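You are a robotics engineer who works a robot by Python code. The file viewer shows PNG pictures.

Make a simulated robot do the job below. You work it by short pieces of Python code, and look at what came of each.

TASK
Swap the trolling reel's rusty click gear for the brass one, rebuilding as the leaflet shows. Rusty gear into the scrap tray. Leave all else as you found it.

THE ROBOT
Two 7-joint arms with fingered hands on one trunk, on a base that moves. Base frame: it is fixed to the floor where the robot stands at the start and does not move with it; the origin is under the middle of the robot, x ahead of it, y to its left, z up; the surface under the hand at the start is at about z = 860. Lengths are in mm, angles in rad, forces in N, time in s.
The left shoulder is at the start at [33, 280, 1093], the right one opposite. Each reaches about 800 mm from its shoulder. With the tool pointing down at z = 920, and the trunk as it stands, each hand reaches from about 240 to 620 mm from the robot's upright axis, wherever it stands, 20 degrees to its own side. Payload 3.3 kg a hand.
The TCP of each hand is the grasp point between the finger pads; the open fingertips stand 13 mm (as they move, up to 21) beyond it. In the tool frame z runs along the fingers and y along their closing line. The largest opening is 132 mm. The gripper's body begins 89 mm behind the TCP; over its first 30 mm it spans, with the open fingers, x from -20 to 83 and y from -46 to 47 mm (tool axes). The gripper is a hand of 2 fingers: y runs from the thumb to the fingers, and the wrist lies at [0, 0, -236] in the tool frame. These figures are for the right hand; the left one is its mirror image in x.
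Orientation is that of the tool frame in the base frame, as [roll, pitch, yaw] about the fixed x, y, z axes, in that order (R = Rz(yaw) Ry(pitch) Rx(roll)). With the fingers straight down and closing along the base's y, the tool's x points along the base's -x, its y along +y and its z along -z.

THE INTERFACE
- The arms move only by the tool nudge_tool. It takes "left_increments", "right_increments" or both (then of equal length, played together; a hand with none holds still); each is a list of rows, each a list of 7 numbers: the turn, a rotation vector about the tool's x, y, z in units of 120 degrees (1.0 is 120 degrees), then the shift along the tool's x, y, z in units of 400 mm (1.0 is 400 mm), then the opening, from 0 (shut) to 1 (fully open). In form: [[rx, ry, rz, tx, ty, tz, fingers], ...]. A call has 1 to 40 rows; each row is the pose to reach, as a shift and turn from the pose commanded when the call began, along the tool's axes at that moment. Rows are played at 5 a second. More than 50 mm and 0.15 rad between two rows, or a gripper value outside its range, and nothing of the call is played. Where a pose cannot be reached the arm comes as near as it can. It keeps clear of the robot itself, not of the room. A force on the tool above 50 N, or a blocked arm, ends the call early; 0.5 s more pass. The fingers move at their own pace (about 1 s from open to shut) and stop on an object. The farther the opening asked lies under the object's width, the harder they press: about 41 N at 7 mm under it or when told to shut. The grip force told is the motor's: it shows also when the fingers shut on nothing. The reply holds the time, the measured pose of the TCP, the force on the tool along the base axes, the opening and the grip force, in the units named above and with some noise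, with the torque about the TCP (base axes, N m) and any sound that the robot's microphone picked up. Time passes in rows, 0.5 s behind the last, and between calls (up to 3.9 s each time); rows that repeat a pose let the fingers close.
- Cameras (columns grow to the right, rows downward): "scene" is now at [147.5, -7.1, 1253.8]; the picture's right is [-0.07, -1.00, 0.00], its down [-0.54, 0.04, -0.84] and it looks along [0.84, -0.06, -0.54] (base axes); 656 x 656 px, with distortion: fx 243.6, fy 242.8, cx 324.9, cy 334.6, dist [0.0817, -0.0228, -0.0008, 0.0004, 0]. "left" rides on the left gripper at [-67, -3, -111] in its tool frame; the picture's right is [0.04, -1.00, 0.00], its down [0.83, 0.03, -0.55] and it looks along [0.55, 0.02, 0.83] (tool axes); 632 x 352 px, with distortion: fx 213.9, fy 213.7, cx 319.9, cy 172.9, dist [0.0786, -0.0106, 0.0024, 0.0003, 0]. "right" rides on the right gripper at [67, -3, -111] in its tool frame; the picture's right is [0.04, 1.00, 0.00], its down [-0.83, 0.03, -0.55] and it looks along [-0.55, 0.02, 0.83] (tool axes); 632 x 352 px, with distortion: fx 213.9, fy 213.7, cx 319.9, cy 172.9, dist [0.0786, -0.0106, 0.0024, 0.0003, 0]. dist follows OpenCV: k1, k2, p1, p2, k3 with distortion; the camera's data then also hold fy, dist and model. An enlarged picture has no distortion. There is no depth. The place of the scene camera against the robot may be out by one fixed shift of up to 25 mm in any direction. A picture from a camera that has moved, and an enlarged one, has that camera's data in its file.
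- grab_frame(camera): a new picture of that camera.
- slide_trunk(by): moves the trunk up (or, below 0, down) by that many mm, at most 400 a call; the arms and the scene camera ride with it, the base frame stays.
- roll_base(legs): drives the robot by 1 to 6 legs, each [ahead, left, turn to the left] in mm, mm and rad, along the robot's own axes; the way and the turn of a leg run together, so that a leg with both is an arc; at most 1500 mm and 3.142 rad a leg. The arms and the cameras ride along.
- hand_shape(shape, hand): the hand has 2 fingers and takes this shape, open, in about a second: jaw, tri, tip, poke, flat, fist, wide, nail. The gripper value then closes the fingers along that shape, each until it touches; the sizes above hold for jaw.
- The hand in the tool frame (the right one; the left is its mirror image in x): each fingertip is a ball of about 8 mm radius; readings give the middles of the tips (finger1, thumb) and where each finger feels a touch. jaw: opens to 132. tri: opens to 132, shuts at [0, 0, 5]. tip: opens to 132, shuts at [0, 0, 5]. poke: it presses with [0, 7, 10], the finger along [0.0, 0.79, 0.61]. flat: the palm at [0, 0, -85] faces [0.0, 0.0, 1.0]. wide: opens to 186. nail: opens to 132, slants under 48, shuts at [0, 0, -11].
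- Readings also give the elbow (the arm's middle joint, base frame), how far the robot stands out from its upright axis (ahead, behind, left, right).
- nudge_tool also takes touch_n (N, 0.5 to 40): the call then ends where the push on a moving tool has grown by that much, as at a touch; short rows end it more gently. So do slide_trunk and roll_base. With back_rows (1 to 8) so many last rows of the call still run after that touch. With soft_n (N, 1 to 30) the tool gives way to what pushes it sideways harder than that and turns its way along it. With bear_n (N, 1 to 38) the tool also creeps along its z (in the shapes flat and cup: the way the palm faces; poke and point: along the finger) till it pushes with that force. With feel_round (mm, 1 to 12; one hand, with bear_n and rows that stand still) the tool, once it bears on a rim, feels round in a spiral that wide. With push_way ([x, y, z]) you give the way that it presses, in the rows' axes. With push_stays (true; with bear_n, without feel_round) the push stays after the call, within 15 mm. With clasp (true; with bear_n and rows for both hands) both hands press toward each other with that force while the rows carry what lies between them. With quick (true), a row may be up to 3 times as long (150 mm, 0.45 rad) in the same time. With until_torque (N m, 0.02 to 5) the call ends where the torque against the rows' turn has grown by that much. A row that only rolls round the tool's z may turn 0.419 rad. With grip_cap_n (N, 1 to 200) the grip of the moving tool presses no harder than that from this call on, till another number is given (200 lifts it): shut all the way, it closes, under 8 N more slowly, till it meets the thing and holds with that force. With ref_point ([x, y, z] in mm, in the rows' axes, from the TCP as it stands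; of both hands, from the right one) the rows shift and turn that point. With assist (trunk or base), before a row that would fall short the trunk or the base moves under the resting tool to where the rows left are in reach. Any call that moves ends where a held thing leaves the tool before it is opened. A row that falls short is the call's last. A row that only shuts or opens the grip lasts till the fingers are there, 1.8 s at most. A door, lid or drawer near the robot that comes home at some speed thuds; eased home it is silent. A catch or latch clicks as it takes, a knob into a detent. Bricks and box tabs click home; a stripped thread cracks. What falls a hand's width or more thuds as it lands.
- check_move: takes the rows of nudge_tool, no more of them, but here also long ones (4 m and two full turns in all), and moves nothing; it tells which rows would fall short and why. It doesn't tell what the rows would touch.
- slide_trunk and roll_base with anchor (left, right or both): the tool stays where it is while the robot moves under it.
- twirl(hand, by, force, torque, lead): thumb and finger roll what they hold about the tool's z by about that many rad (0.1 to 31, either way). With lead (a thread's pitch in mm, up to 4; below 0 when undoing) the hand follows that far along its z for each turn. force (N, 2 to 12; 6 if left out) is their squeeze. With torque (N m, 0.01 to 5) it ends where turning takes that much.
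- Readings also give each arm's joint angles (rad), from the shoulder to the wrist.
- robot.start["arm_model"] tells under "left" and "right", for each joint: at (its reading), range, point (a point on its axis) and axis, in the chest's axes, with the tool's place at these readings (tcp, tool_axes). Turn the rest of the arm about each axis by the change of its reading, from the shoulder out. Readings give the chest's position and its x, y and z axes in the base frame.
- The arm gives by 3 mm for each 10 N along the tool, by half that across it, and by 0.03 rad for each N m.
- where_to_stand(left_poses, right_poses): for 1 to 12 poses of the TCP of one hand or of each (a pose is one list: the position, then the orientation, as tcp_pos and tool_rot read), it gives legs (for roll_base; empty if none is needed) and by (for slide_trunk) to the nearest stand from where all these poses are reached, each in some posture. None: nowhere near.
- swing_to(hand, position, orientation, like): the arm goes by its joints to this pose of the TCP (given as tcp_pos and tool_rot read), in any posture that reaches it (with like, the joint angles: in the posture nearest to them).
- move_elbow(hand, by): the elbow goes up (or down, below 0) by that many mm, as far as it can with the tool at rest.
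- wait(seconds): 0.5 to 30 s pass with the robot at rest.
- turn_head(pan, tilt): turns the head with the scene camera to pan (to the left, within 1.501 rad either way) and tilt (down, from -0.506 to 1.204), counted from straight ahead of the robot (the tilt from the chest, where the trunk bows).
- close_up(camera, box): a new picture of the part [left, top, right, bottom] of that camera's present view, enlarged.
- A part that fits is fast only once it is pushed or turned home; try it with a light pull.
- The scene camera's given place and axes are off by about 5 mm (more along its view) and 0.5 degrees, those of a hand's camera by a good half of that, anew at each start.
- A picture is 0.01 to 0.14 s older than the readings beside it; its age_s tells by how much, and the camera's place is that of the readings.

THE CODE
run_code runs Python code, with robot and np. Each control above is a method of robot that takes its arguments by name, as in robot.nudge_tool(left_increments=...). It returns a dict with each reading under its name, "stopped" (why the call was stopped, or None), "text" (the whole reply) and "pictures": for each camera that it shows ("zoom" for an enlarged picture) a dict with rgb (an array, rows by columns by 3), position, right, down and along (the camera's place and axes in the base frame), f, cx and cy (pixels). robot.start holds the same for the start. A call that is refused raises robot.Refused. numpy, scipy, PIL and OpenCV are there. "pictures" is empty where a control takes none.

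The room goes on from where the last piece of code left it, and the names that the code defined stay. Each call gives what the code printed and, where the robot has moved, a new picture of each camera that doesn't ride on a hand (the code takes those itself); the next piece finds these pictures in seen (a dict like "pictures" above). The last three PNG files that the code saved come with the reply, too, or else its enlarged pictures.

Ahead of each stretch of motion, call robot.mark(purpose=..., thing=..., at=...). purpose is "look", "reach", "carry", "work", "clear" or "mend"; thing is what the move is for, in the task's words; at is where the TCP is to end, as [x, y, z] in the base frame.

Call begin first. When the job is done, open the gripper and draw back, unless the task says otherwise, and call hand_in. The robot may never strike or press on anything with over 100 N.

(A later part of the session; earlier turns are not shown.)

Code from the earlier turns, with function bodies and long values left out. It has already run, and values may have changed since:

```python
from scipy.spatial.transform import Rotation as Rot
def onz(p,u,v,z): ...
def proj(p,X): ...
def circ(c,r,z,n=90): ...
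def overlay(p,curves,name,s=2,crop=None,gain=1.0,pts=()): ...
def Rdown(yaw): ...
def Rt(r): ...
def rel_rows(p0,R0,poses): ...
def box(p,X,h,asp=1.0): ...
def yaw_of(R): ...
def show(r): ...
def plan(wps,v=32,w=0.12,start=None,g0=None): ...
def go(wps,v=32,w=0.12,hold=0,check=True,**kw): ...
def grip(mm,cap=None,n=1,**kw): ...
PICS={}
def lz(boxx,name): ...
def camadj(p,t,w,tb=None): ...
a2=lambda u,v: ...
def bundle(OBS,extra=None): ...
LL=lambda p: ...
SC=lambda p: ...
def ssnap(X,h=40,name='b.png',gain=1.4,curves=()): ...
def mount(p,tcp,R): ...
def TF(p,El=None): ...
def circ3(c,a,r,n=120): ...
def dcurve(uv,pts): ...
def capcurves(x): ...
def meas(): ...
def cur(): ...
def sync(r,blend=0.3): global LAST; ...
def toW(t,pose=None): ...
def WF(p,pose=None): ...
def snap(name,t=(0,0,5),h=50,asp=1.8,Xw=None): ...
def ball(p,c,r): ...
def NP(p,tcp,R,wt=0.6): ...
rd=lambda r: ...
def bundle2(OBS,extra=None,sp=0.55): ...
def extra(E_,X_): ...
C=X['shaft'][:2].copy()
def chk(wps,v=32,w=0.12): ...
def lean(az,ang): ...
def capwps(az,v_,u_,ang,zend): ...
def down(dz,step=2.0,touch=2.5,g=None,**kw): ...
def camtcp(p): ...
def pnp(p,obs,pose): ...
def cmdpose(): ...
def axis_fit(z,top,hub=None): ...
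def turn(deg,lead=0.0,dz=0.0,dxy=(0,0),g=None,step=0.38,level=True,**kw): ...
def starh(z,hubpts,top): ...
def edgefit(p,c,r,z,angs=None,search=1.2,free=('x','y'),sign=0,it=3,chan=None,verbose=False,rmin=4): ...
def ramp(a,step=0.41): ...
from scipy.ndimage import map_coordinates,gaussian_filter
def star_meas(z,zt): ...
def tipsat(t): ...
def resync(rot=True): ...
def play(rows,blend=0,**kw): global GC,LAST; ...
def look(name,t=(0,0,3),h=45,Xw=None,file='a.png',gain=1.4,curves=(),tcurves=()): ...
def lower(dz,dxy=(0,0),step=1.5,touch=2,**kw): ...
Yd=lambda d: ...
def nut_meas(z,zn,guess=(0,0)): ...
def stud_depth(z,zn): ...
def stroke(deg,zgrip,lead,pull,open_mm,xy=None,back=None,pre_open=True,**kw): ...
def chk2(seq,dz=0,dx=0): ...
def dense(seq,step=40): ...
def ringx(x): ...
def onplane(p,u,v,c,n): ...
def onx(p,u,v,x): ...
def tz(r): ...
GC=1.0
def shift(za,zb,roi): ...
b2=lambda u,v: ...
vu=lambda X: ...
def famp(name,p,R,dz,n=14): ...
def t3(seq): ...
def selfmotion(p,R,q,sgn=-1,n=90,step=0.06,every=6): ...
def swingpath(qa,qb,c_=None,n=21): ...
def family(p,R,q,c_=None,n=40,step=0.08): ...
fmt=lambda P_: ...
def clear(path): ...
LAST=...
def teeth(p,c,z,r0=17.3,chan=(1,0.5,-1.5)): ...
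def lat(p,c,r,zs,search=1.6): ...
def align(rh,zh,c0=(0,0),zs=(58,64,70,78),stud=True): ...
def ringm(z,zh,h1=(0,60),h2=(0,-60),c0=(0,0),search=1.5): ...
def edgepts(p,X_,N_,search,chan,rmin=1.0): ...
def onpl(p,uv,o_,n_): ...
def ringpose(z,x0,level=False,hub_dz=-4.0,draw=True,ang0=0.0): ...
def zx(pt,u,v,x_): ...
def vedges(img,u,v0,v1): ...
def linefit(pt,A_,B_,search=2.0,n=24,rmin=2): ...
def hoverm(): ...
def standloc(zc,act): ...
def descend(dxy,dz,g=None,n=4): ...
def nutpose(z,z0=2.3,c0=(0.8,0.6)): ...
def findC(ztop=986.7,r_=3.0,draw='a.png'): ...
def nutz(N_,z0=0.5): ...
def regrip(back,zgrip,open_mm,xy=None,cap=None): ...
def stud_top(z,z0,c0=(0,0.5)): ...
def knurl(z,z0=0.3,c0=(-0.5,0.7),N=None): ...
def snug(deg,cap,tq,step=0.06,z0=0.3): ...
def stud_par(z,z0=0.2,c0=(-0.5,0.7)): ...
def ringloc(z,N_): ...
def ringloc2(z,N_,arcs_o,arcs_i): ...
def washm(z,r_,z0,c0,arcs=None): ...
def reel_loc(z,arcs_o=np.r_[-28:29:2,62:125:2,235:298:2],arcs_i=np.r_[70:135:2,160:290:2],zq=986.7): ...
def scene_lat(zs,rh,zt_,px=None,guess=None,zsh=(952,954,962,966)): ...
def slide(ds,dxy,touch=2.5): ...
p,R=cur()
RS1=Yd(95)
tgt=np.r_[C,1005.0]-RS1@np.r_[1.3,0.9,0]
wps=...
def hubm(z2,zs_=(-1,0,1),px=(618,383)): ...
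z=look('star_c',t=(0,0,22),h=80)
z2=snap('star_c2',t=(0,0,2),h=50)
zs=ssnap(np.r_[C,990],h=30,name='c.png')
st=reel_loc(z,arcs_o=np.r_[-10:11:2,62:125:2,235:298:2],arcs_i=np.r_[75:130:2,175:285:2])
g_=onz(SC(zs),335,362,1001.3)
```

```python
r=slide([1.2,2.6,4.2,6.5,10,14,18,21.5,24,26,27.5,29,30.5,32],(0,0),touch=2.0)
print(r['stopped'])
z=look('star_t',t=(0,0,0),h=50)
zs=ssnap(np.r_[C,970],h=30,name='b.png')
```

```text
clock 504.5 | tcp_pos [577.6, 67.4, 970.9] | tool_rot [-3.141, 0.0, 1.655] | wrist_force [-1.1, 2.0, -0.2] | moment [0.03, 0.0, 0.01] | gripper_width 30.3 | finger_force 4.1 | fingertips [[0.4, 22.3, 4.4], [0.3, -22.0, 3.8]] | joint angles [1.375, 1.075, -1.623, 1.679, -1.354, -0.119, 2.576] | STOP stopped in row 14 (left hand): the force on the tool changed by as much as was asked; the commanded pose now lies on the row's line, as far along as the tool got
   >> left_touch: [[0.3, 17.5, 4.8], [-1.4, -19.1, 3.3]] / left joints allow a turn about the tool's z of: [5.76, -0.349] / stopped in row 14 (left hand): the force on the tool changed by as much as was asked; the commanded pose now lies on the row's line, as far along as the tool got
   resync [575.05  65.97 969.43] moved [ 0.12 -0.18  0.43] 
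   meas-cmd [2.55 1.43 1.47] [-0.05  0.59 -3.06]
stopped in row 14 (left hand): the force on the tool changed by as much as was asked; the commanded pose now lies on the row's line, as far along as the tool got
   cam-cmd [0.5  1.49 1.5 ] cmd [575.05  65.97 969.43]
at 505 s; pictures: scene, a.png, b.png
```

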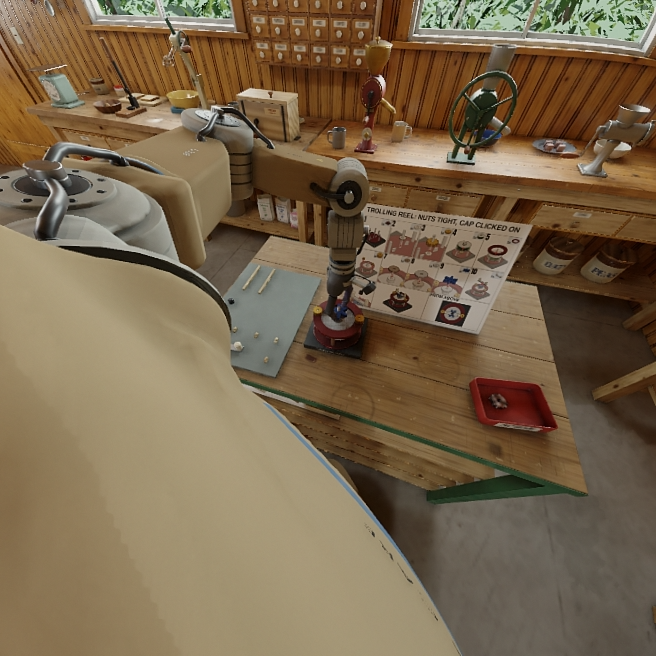

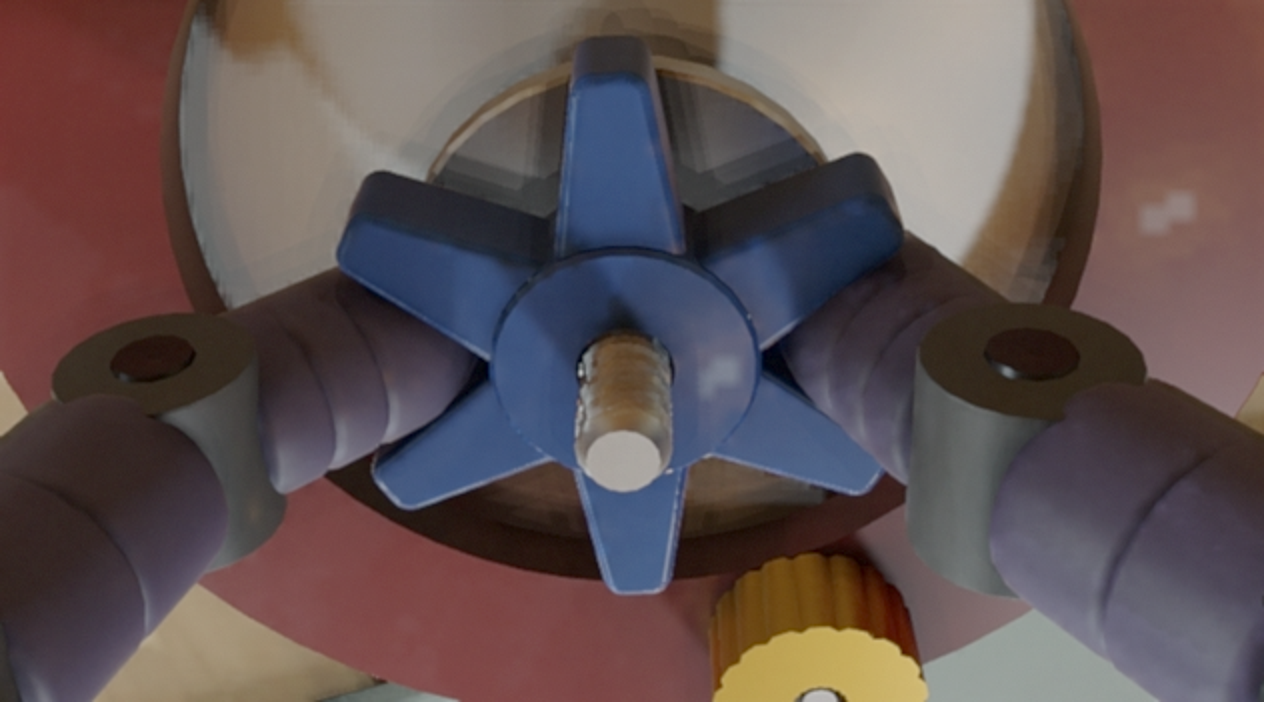

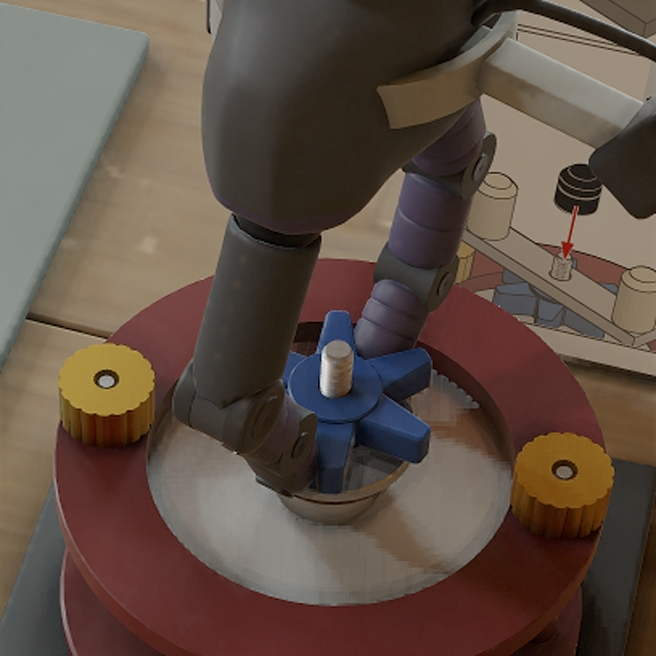

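```python
pt=TF(z)
for zt in (-16.5,-15.8,-15):
    g=onz(pt,*a2(624,461),zt);t=edgefit(pt,g[:2],3,zt,search=0.8,free=('x','y','r'));print(zt,t, star_meas(z,zt))
for zz in (-2,-1,0):
    g=onz(pt,*a2(625,365),zz);print(zz,edgefit(pt,g[:2],11.7,zz,search=1.0,free=('x','y','r'),angs=np.r_[40:321:4]))
print([k for k in PICS if 'star' in k or 's_' in k])
print(r['text'][:900])
for k in PICS:
    if k.startswith('s') : print(k,PICS[k].get('tcp'),PICS[k].get('act'))
```

```text
-16.5 (array([ -0.  ,   0.83,   2.98, -16.5 ]), 0.018, 90) (array([0.  , 0.83]), np.float64(15.2), 0.029)
-15.8 (array([  0.51,   0.86,   3.  , -15.8 ]), 0.018, 90) (array([0.51, 0.86]), np.float64(15.1), 0.018)
-15 (array([  1.08,   0.9 ,   3.03, -15.  ]), 0.018, 90) (array([1.08, 0.9 ]), np.float64(14.9), 0.026)
-2 (array([ 0.67,  0.9 , 11.48, -2.  ]), 0.02, 67)
-1 (array([ 1.31,  0.94, 11.58, -1.  ]), 0.019, 67)
0 (array([ 1.94,  0.98, 11.68,  0.  ]), 0.019, 67)
['star_scene', 's_hover', 's_thread', 's_grip', 's_t1', 's_t2', 's_t3', 's_t4', 's_t5', 's_t6', 's_up', 's_stud', 's_stud2', 's_stud3', 's_rel', 'star_h', 'star_g0', 'star_g1', 'star_c', 'star_c2', 'star_t']
clock: 504.5
left_tcp_pos: [577.6, 67.4, 970.9]
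left_tool_rot: [-3.141, 0.0, 1.655]
left_wrist_force: [-1.1, 2.0, -0.2]
left_moment: [0.03, 0.0, 0.01]
left_gripper_width: 30.3
left_finger_force: 4.1
left_shape: tip
left_fingertips: [[0.4, 22.3, 4.4], [0.3, -22.0, 3.8]]
left_touch: [[0.3, 17.5, 4.8], [-1.4, -19.1, 3.3]]
left_joint angles: [1.375, 1.075, -1.623, 1.679, -1.354, -0.119, 2.576]
left_elbow: [443.5, 211.4, 1326.0]
right_tcp_pos: [420.7, -484.0, 1271.6]
right_tool_rot: [-3.14, -0.002, 2.814]
right_wrist_force: [-0.3, 0.5, 0.2]
right_moment: [0.0, 0.01, 0.04]
right_gripper_width: 132.2
right_finger_force: 0.1
right_shape: jaw
right_fingertips: [[0.7, 74.2, 4.8], [0.3, -74.0, 5.0]]
right_joint angles: [2.37, 0.164, -1.944, 1.51, -1.424, 0.792, 1.251]
right_elbow: [226.4, -585.1, 1559.5]
left joints allow a turn about the tool's z of: [5.76, -0.349]
trunk travel left (down, up): [-
star_scene None None
s_hover [575.84  66.13 992.  ] None
s_thread [575.84  66.13 992.  ] None
s_grip [575.14  66.19 970.  ] None
s_t1 [575.14  66.19 971.62] None
s_t2 [575.14  66.19 973.05] None
s_t3 [575.94  65.79 972.77] None
s_t4 [575.94  65.79 974.34] None
s_t5 [575.94  65.79 975.39] None
s_t6 [575.94  65.79 976.44] None
s_up [ 575.94   65.79 1006.44] None
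s_stud [386.03 377.5  918.24] None
s_stud2 [359.86 375.06 896.2 ] None
s_stud3 [361.2 374.4 888.7] None
s_rel [360.42 374.58 888.23] None
sp0 [575.73  66.09 976.85] [574.97  65.27 975.24]
sp1 [576.64  66.93 953.  ] [575.38  66.67 954.  ]
sp2 [577.81  66.55 948.82] [577.6   65.99 948.24]
spool_park [573.76 258.72 992.  ] [573.92 257.99 992.68]
s0 [574.  258.5 921. ] [572.66 258.03 920.01]
s1 [574.98 258.79 917.1 ] None
s2 [574.98 258.79 917.1 ] None
s3 [574.55 257.78 915.9 ] None
s4 [573.93 257.45 915.3 ] None
s5 [576.79  66.68 977.  ] None
s6 [576.79  66.68 977.  ] [576.96  66.68 977.71]
s7 [575.07  68.11 962.77] None
s8 [575.51  67.73 948.57] None
sn [600.25  12.31 959.4 ] None
star_h [360.42 374.58 906.  ] [361.56 374.84 907.09]
star_g0 [362.08 374.15 888.  ] [363.3  374.43 887.38]
star_g1 [362.56 374.01 887.4 ] [362.86 374.6  887.96]
star_c [ 574.93   66.15 1001.  ] [575.41  66.13 999.76]
star_c2 [ 574.93   66.15 1001.  ] None
star_t [575.05  65.97 969.43] [576.58  67.43 970.91]
at 505 s; pictures: none, as the robot has not moved
```

```python
for k in ['s_hover','s_grip','s_t1','s_t2','s_t3','s_t4','s_t5','s_t6']:
    q=PICS[k];zt=q['tcp'][2]-986.7
    try: print(k,round(np.degrees(yaw_of(q['R'])),1),round(zt,1),star_meas(q,zt))
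    except Exception as e: print(k,e)
overlay(TF(PICS['s_grip']),[],'b.png',gain=1.4)
overlay(TF(PICS['s_t4']),[],'a.png',gain=1.4)
```

```text
s_hover 175.3 5.3 (array([ 0.65, -0.11]), np.float64(19.2), 0.045)
s_grip 174.6 -16.7 (array([-0.33, -0.62]), np.float64(19.0), 0.026)
s_t1 -125.4 -15.1 (array([ 0.45, -1.03]), np.float64(18.5), 0.017)
s_t2 81.6 -13.6 (array([0.9 , 0.62]), np.float64(17.7), 0.02)
s_t3 81.6 -13.9 (array([ 0.82, -0.4 ]), np.float64(16.7), 0.018)
s_t4 81.6 -12.4 (array([1.32, 1.38]), np.float64(15.9), 0.019)
s_t5 81.6 -11.3 (array([0.94, 0.01]), np.float64(13.3), 0.022)
s_t6 81.6 -10.3 (array([0.47, 0.2 ]), np.float64(11.6), 0.016)
at 505 s; pictures: b.png, a.png
```

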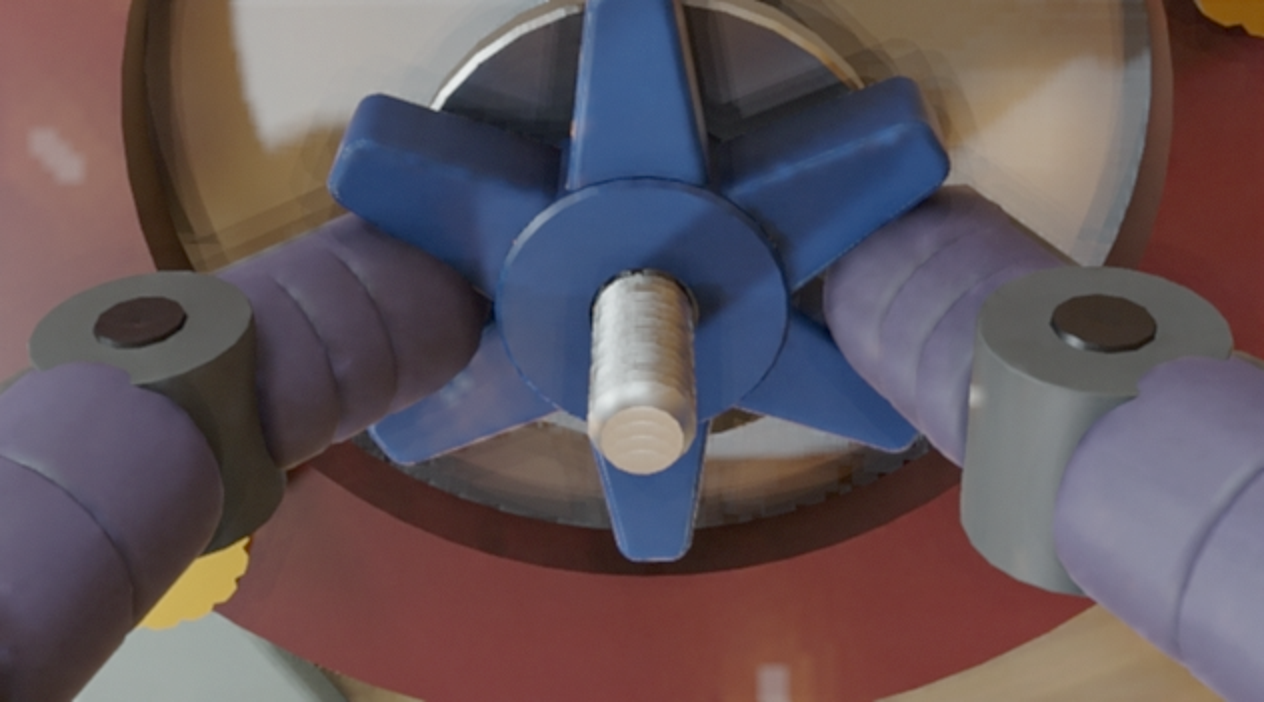

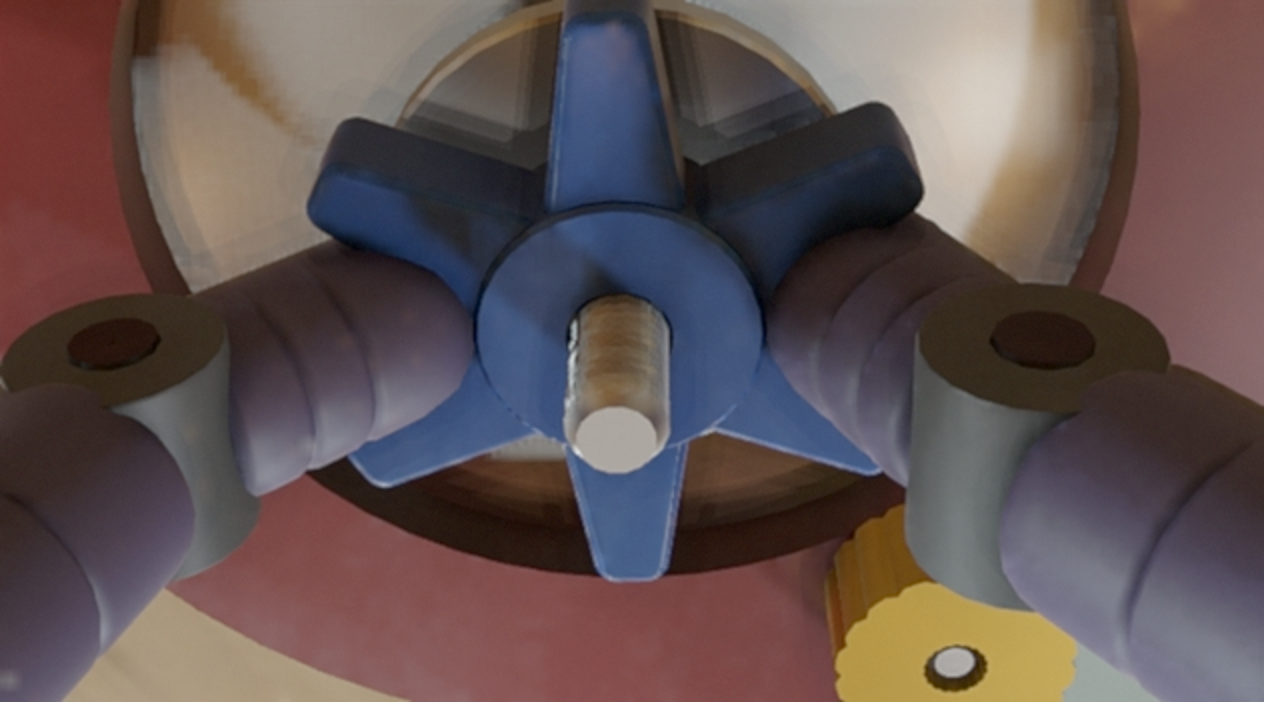

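```python
robot.mark(purpose='work',thing='blue star nut',at=[575.8,66.1,969.5])
r=turn(-315,lead=1.0,dz=0.0,dxy=(0.5,0.2),until_torque=0.2,grip_cap_n=8)
print(r['stopped'])
z=look('star_1',t=(0,0,0),h=50)
print(star_meas(z,z['act'][2]-986.7), np.degrees(yaw_of(cur()[1])))
```

```text
clock 508.2 | tcp_pos [575.9, 65.6, 970.5] | tool_rot [3.141, -0.007, 2.443] | wrist_force [0.6, 1.3, 3.7] | moment [0.04, -0.04, 0.04] | gripper_width 25.3 | finger_force 4.7 | fingertips [[0.2, 20.1, 5.8], [0.6, -17.7, 3.4]] | joint angles [1.735, 1.009, -2.187, 1.724, -1.089, 0.012, -2.819] | STOP None
   >> left_touch: [[1.8, 19.6, 13.7], -] / left joints allow a turn about the tool's z of: [0.175, -5.934]
   meas-cmd [ 0.35 -0.57  1.94] [ 4.95  4.98 -0.46]
None
   cam-cmd [0.69 0.63 0.52] cmd [575.55  66.17 968.56]
(array([0.34, 1.02]), np.float64(16.4), 0.017) 140.00000000000006
at 508 s; pictures: scene, a.png
```

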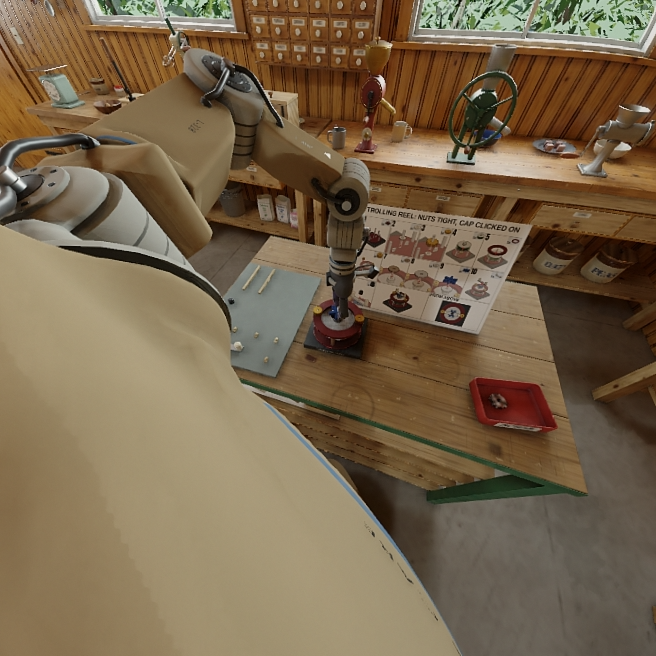

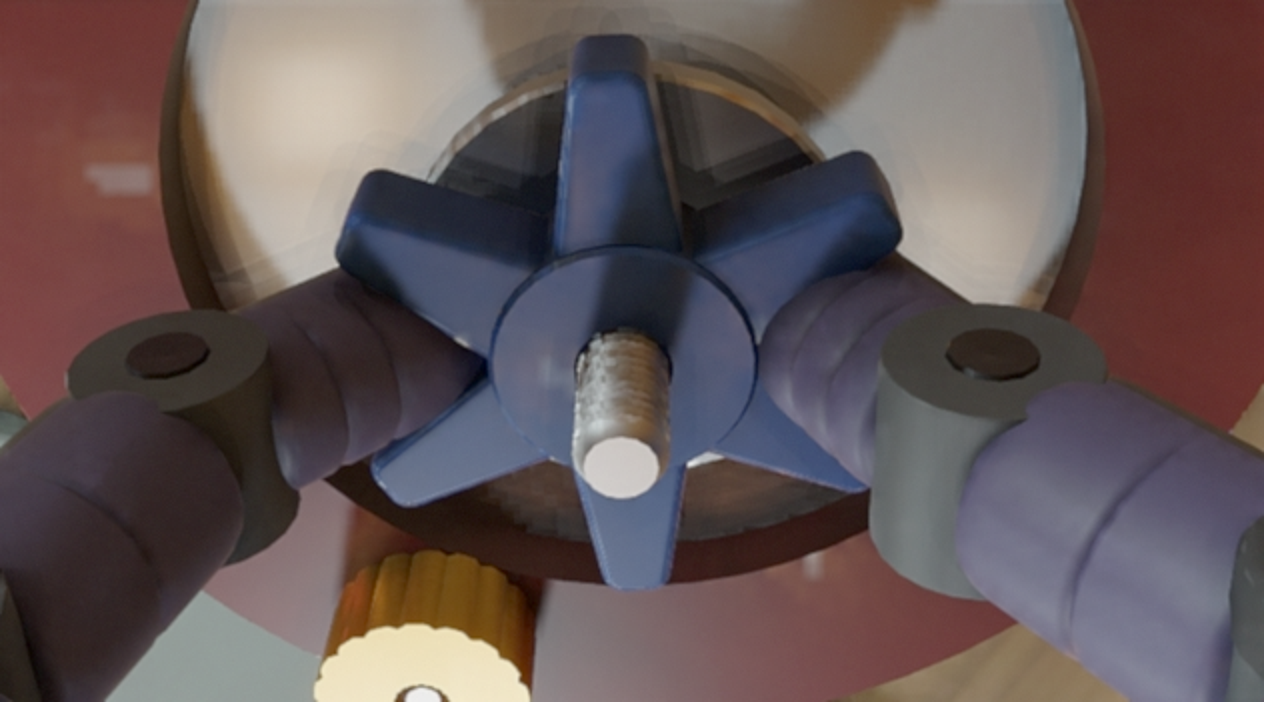

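```python
r=stroke(-300,971.4,1.0,0,60,xy=(575.6,66.1),until_torque=0.2,grip_cap_n=8)
print(r['stopped'])
z=look('star_2',t=(0,0,0),h=50)
print(star_meas(z,z['act'][2]-986.7), np.degrees(yaw_of(cur()[1])))
```

```text
clock 517.2 | tcp_pos [576.1, 66.4, 970.5] | tool_rot [-3.14, -0.003, 2.444] | wrist_force [0.0, 1.0, 0.4] | moment [0.01, -0.03, 0.05] | gripper_width 22.7 | finger_force 3.7 | fingertips [[-0.1, 17.0, 4.2], [0.6, -17.7, 3.4]] | joint angles [1.689, 1.028, -2.112, 1.721, -1.126, -0.005, -2.834] | STOP None
   >> left_touch: [[-1.1, 15.7, 5.6], [0.1, -15.1, 4.3]] / left joints allow a turn about the tool's z of: [0.175, -5.934]
   meas-cmd [ 0.5   0.3  -0.07] [0.71 3.32 0.54]
None
   cam-cmd [-0.88  2.2  -1.43] cmd [575.6   66.1  970.57]
(array([-0.5 ,  0.94]), np.float64(17.4), 0.033) 140.00000000000006
at 517 s; pictures: scene, a.png
```

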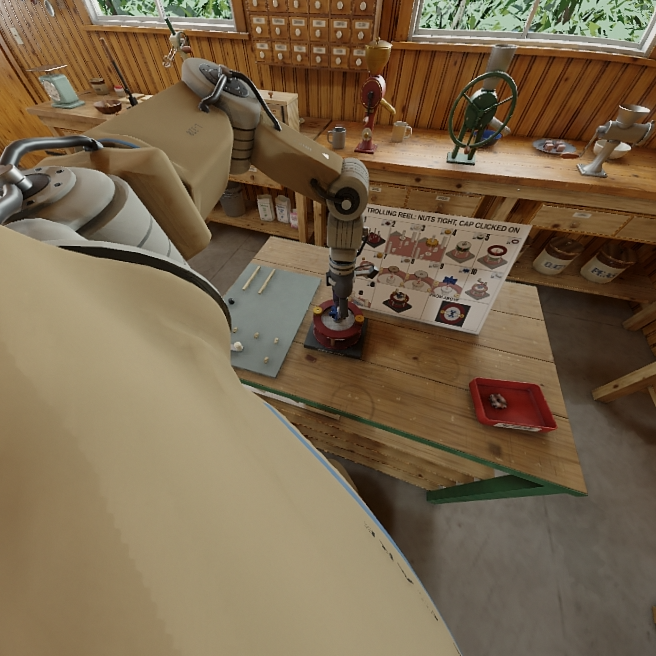

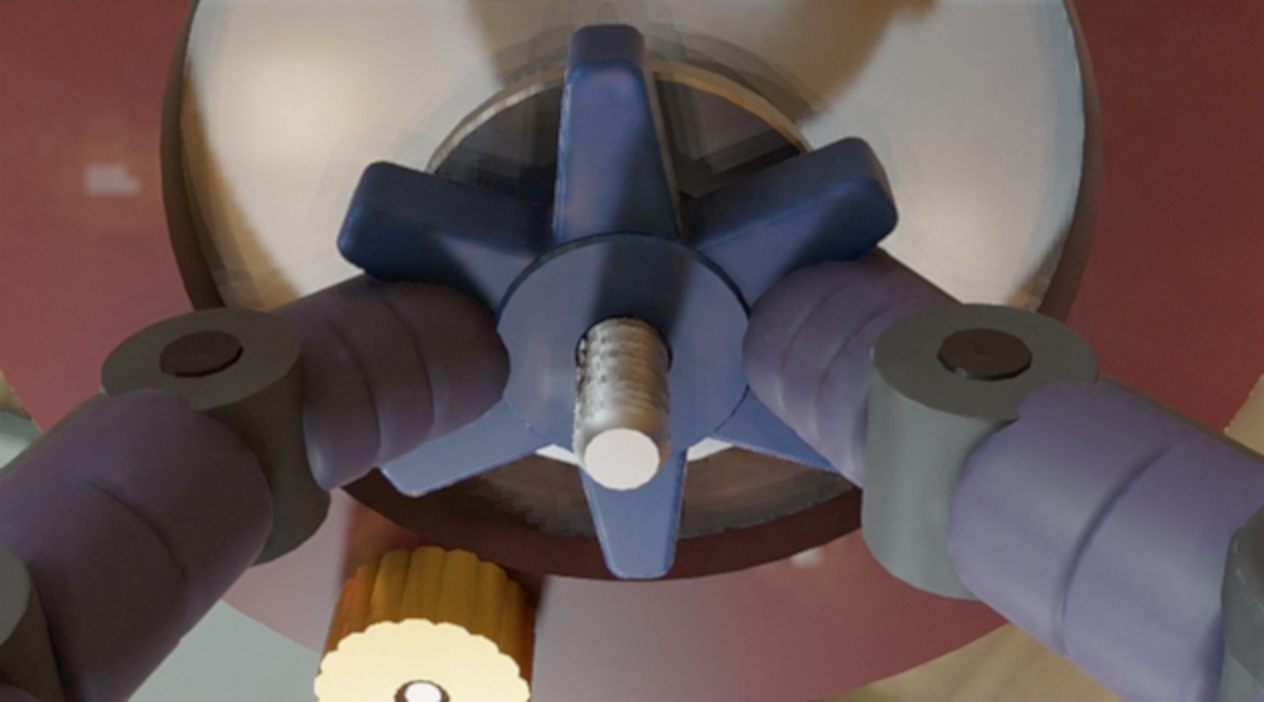

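```python
r=stroke(-300,971.2,1.0,0,60,xy=(575.6,66.1),until_torque=0.2,grip_cap_n=8)
print(r['stopped'])
z=look('star_3',t=(0,0,0),h=50)
print(star_meas(z,z['act'][2]-986.7), np.degrees(yaw_of(cur()[1])))
```

```text
clock 526.5 | tcp_pos [576.1, 66.4, 971.0] | tool_rot [3.141, 0.002, 2.439] | wrist_force [1.3, 0.4, 0.7] | moment [0.03, 0.02, 0.07] | gripper_width 21.6 | finger_force 5.2 | fingertips [[-0.7, 18.4, 4.5], [-0.3, -17.7, 3.3]] | joint angles [1.724, 1.023, -2.166, 1.731, -1.094, 0.002, -2.829] | STOP None
   >> left_touch: [[-0.4, 16.7, 9.5], [1.0, -15.5, 4.8]] / left joints allow a turn about the tool's z of: [0.175, -5.934]
   meas-cmd [0.5  0.3  0.63] [-0.84 -1.91 -4.46]
None
   cam-cmd [-0.37  1.39 -0.11] cmd [575.6   66.1  970.37]
(array([-0.4 ,  0.98]), np.float64(18.1), 0.019) 140.00000000000006
at 526 s; pictures: scene, a.png
```

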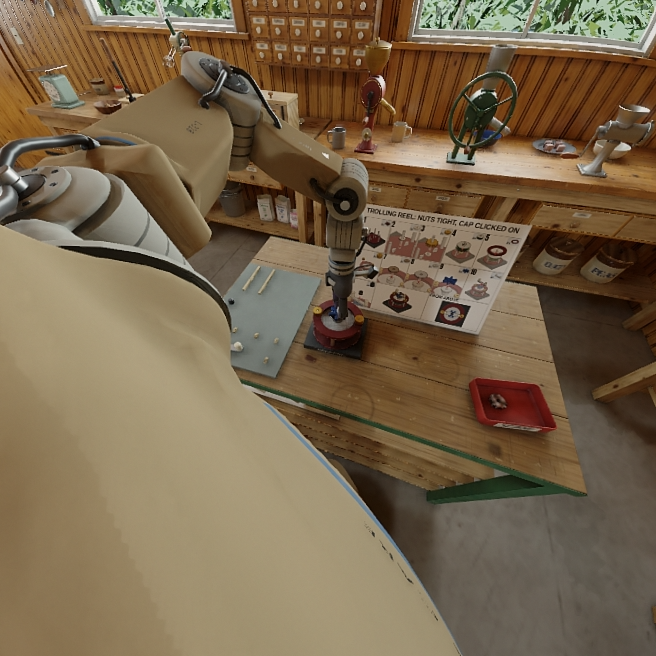

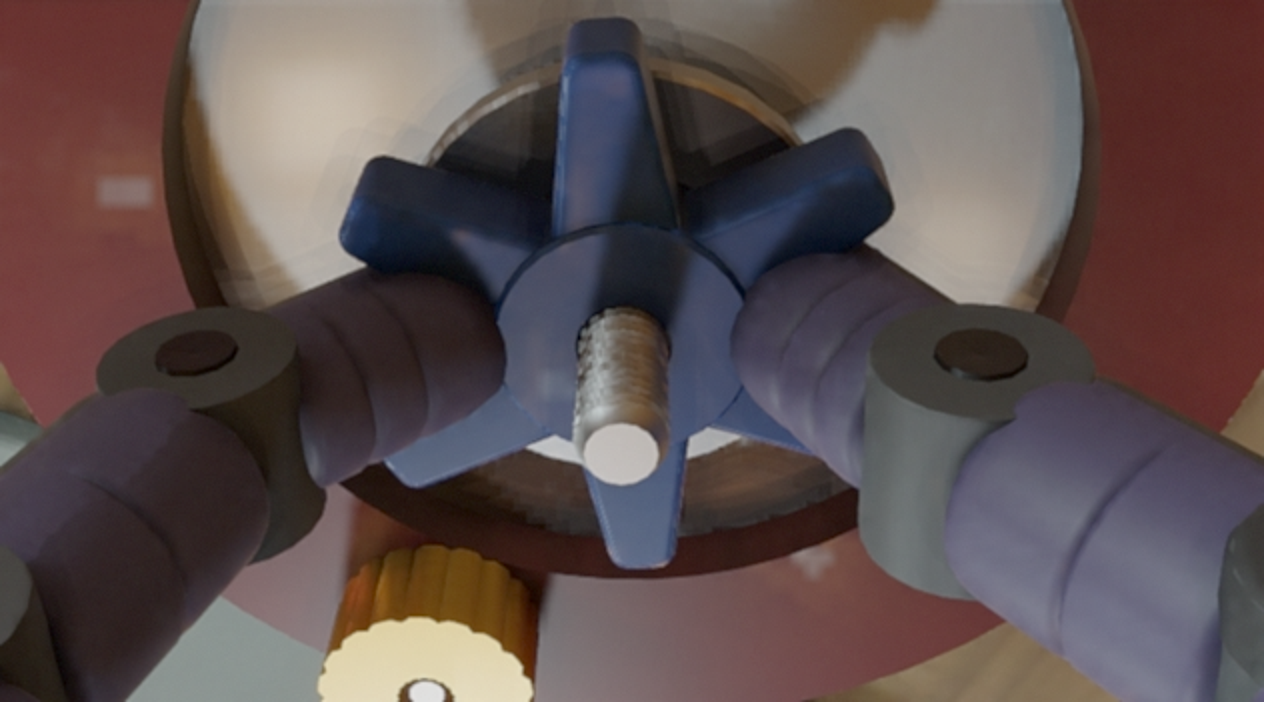

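```python
r=regrip(300,970.6,60,xy=(575.6,66.1),cap=16)
r=turn(-298,lead=0.8,step=0.2,until_torque=0.2)
print(r['stopped'])
z=look('star_4',t=(0,0,0),h=50)
print(star_meas(z,z['act'][2]-986.7), np.degrees(yaw_of(cur()[1])))
print([l for l in r['text'].split('\n') if 'sound' in l.lower() or 'crack' in l or 'click' in l])
```

```text
clock 533.0 | tcp_pos [576.3, 66.5, 970.8] | tool_rot [-3.138, 0.0, 1.396] | wrist_force [1.0, 3.4, -0.6] | moment [0.02, -0.02, 0.08] | gripper_width 29.8 | finger_force 16.2 | fingertips [[0.6, 21.5, 3.1], [0.2, -20.8, 4.5]] | joint angles [1.48, 1.07, -1.768, 1.696, -1.299, -0.08, 2.342] | STOP None
   >> left_mean force: [1.2, 2.59, -0.04] / left_touch: [[-2.1, 16.6, 4.5], [-1.2, -17.2, 4.4]] / left joints allow a turn about the tool's z of: [5.411, -0.698]
   meas-cmd [0.7 0.4 0.2] [ 0.62  3.54 -0.26]
  clock 538.9 | tcp_pos [578.0, 66.1, 969.0] | tool_rot [-3.124, 0.001, -3.069] | wrist_force [0.9, 1.0, -0.4] | moment [0.01, 0.0, 0.19] | gripper_width 19.1 | finger_force 15.8 | fingertips [[1.0, 15.4, 3.8], [0.5, -15.9, 3.5]] | joint angles [1.635, 1.052, -2.035, 1.712, -1.143, -0.021, -2.096] | STOP stopped in row 26 (left hand): the torque grew by the amount asked; the commanded pose is now the measured one
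   >> left joints allow a turn about the tool's z of: [0.873, -5.236] / stopped in row 26 (left hand): the torque grew by the amount asked; the commanded pose is now the measured one
   resync [576.72  66.99 968.98] moved [ 1.12  0.89 -0.95] [-10.14  -0.1  721.03]
   meas-cmd [ 1.28 -0.89  0.02] [-8.27  1.52 14.75]
stopped in row 26 (left hand): the torque grew by the amount asked; the commanded pose is now the measured one
   cam-cmd [-2.23 -0.71 -0.32] cmd [576.72  66.99 968.98]
(array([-0.43,  0.78]), np.float64(19.3), 0.025) -176.6869187144906
[]
at 540 s; pictures: scene, a.png
```

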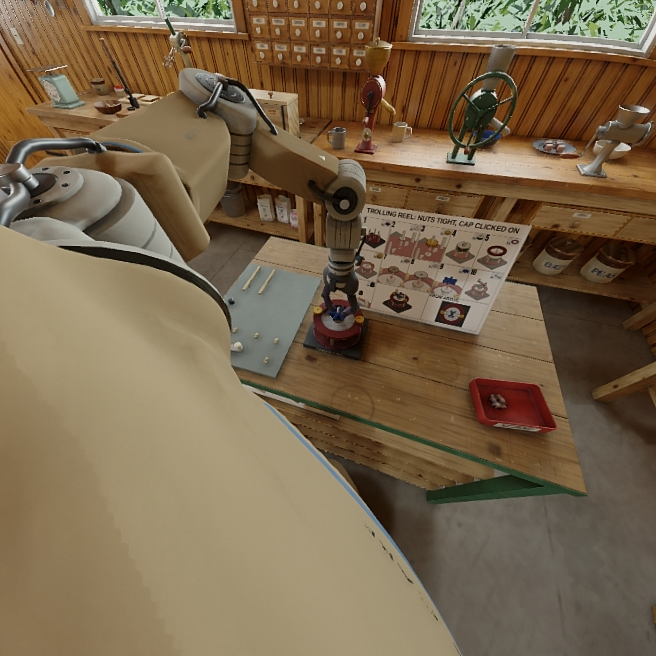

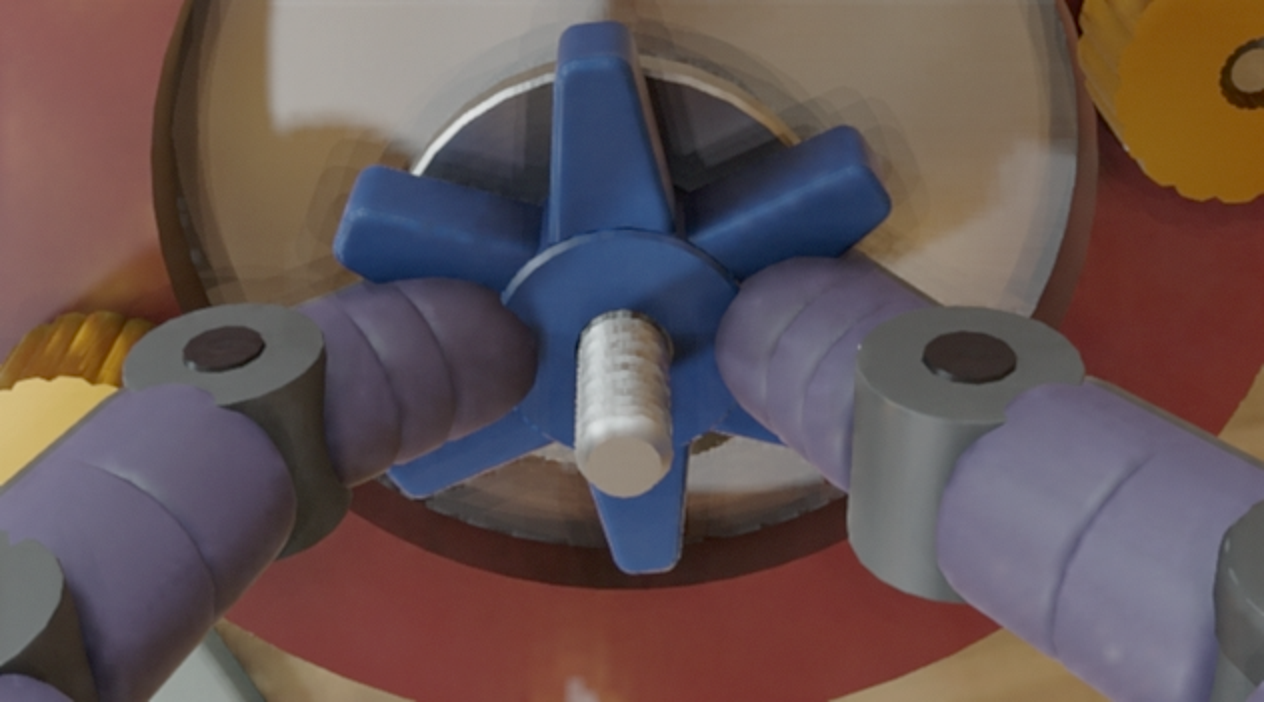

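```python
def star_ang(z):
    pt=TF(z);img=z['rgb'].astype(float);br=gaussian_filter(img[...,2]-img[...,0],0.7)
    zt=z['act'][2]-986.7;c,dep,_=star_meas(z,zt);zz=zt+dep
    out=[]
    for r_ in (19,22,25):
        a=np.radians(np.linspace(-25,25,201))
        v=map_coordinates(br,proj(pt,np.stack([c[0]+r_*np.cos(a),c[1]+r_*np.sin(a),zz+0*a],1))[:,::-1].T,order=1)
        m=v>(v.max()+v.min())/2;out.append(np.degrees(a[m].mean()))
    return np.round(out,1),dep
for k in ('s_grip','star_t','star_3','star_4'):
    q=PICS[k]
    if 'act' not in q: q['act']=q['tcp']
    print(k,star_ang(q))
y0=np.degrees(LAST['left_tool_rot'][2])
p,R=cur();Rl=Rdown(yaw_of(R));a=np.radians(-24);n=8
poses=[(np.r_[575.9,66.3,969.2],Rot.from_euler('z',a*(i+1)/n).as_matrix()@Rl,0) for i in range(n)]
r=play(rel_rows(p,R,poses),grip_cap_n=20,until_torque=0.14)
z=look('star_5',t=(0,0,0),h=50)
print('turned',(y0-np.degrees(r['left_tool_rot'][2])+180)%360-180,'Mz',r['left_moment'],star_ang(z))
print([l for l in r['text'].split('\n') if 'sound' in l.lower() or 'crack' in l or 'click' in l])
```

```text
s_grip (array([0.4, 0.4, 0.2]), np.float64(19.0))
star_t (array([0.5, 0.2, 0.1]), np.float64(15.1))
star_3 (array([-1.1, -1.2, -1.6]), np.float64(18.1))
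star_4 (array([-1.4, -1.5, -1.6]), np.float64(19.3))
  clock 544.5 | tcp_pos [578.0, 65.8, 968.6] | tool_rot [-3.119, -0.002, -3.084] | wrist_force [2.6, -0.2, -0.2] | moment [-0.74, -0.17, 0.47] | gripper_width 19.0 | finger_force 20.4 | fingertips [[1.0, 15.4, 3.8], [-0.2, -15.2, 3.2]] | joint angles [1.634, 1.058, -2.032, 1.712, -1.141, -0.017, -2.114] | STOP stopped in row 2 (left hand): the torque grew by the amount asked; the commanded pose is now the measured one
   >> left_touch: [[0.3, 14.1, 5.0], [0.5, -14.0, 4.2]] / left joints allow a turn about the tool's z of: [0.873, -5.236] / stopped in row 2 (left hand): the torque grew by the amount asked; the commanded pose is now the measured one
   resync [576.23  66.3  969.17] moved [ 0.33 -0.   -0.03] [-13.76   0.77 407.03]
   meas-cmd [ 1.77 -0.5  -0.57] [-9.14  2.92 11.6 ]
   cam-cmd [-1.81 -0.05 -0.86] cmd [576.23  66.3  969.17]
turned 0.8594366926962209 Mz [-0.74, -0.17, 0.47] (array([-1.4, -1.6, -2. ]), np.float64(19.5))
[]
at 545 s; pictures: scene, a.png
```

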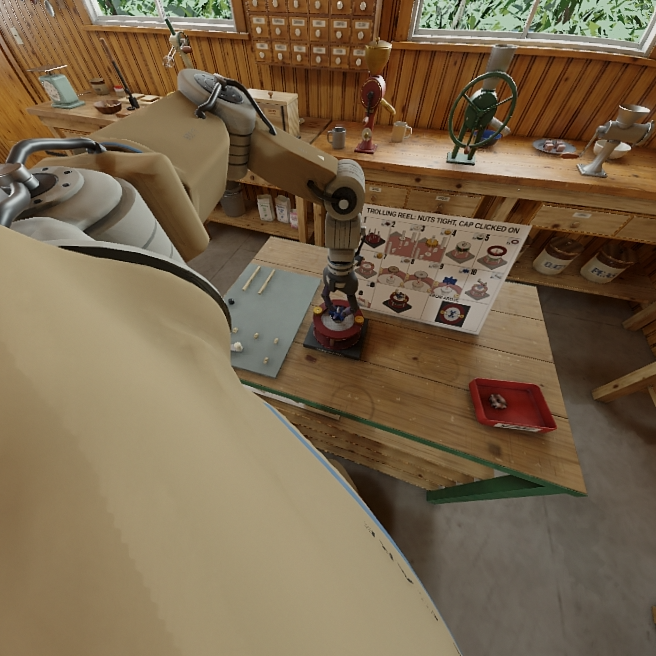

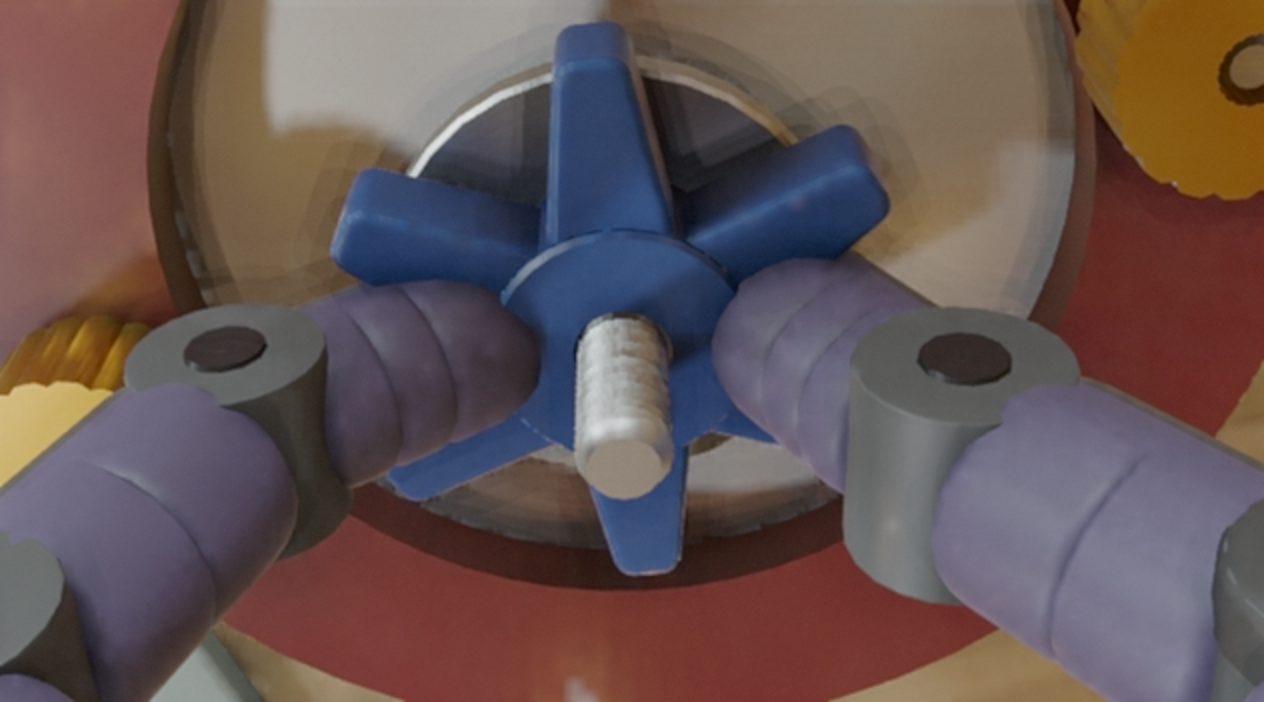

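```python
p,R=cur();Rl=Rdown(yaw_of(R))
q=np.r_[575.8,66.2,970.2]
r=play(rel_rows(p,R,[(p,R,35/132),(q,Rl,35/132)]),grip_cap_n=20)
z=look('star_6',t=(0,0,0),h=50);print(star_ang(z))
y0=np.degrees(LAST['left_tool_rot'][2])
p,R=cur();n=22;a=-0.025*n
poses=[(p,Rot.from_euler('z',a*(i+1)/n).as_matrix()@R,GC) for i in range(n)]
r=play(rel_rows(p,R,poses),until_torque=0.28)
z=look('star_7',t=(0,0,0),h=50,file='b.png')
print('turned',(y0-np.degrees(r['left_tool_rot'][2])+180)%360-180,'Mz',r['left_moment'],star_ang(z))
print([l for l in r['text'].split('\n') if 'sound' in l.lower() or 'crack' in l or 'click' in l])
```

```text
clock 550.8 | tcp_pos [576.4, 66.5, 971.8] | tool_rot [-3.139, -0.003, -3.093] | wrist_force [-0.4, -0.4, 0.8] | moment [0.0, -0.02, 0.03] | gripper_width 36.9 | finger_force 0.1 | fingertips [[-0.1, 26.1, 5.1], [-0.2, -26.1, 4.4]] | joint angles [1.639, 1.042, -2.035, 1.709, -1.161, -0.023, -2.11] | STOP None
   >> left joints allow a turn about the tool's z of: [0.873, -5.236]
   meas-cmd [0.6 0.3 1.6] [-2.73  2.87  2.6 ]
   cam-cmd [0.32 1.11 0.78] cmd [575.8  66.2 970.2]
(array([-3. , -3. , -3.2]), np.float64(19.2))
  clock 552.4 | tcp_pos [576.1, 66.7, 971.3] | tool_rot [-3.141, -0.004, 3.081] | wrist_force [-0.1, 1.3, 0.4] | moment [0.0, 0.02, 0.28] | gripper_width 35.6 | finger_force 0.0 | fingertips [[0.0, 26.9, 5.7], [0.0, -26.2, 4.9]] | joint angles [1.644, 1.035, -2.04, 1.712, -1.161, -0.021, -2.211] | STOP stopped in row 6 (left hand): the torque grew by the amount asked; the commanded pose is now the measured one
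   >> left_touch: [[-4.9, 24.2, 6.4], [4.3, -22.3, 5.4]] / left joints allow a turn about the tool's z of: [0.873, -5.236] / stopped in row 6 (left hand): the torque grew by the amount asked; the commanded pose is now the measured one
   resync [575.81  65.81 970.47] moved [ 0.01 -0.39  0.27] [  1.23   0.22 436.31]
   meas-cmd [0.29 0.89 0.83] [-1.48  3.55  7.11]
   cam-cmd [ 0.77 -0.02  0.83] cmd [575.81  65.81 970.47]
turned 6.255857286229741 Mz [0.0, 0.02, 0.28] (array([-10.4, -10.6, -10. ]), np.float64(16.5))
[]
at 552 s; pictures: scene, a.png, b.png
```

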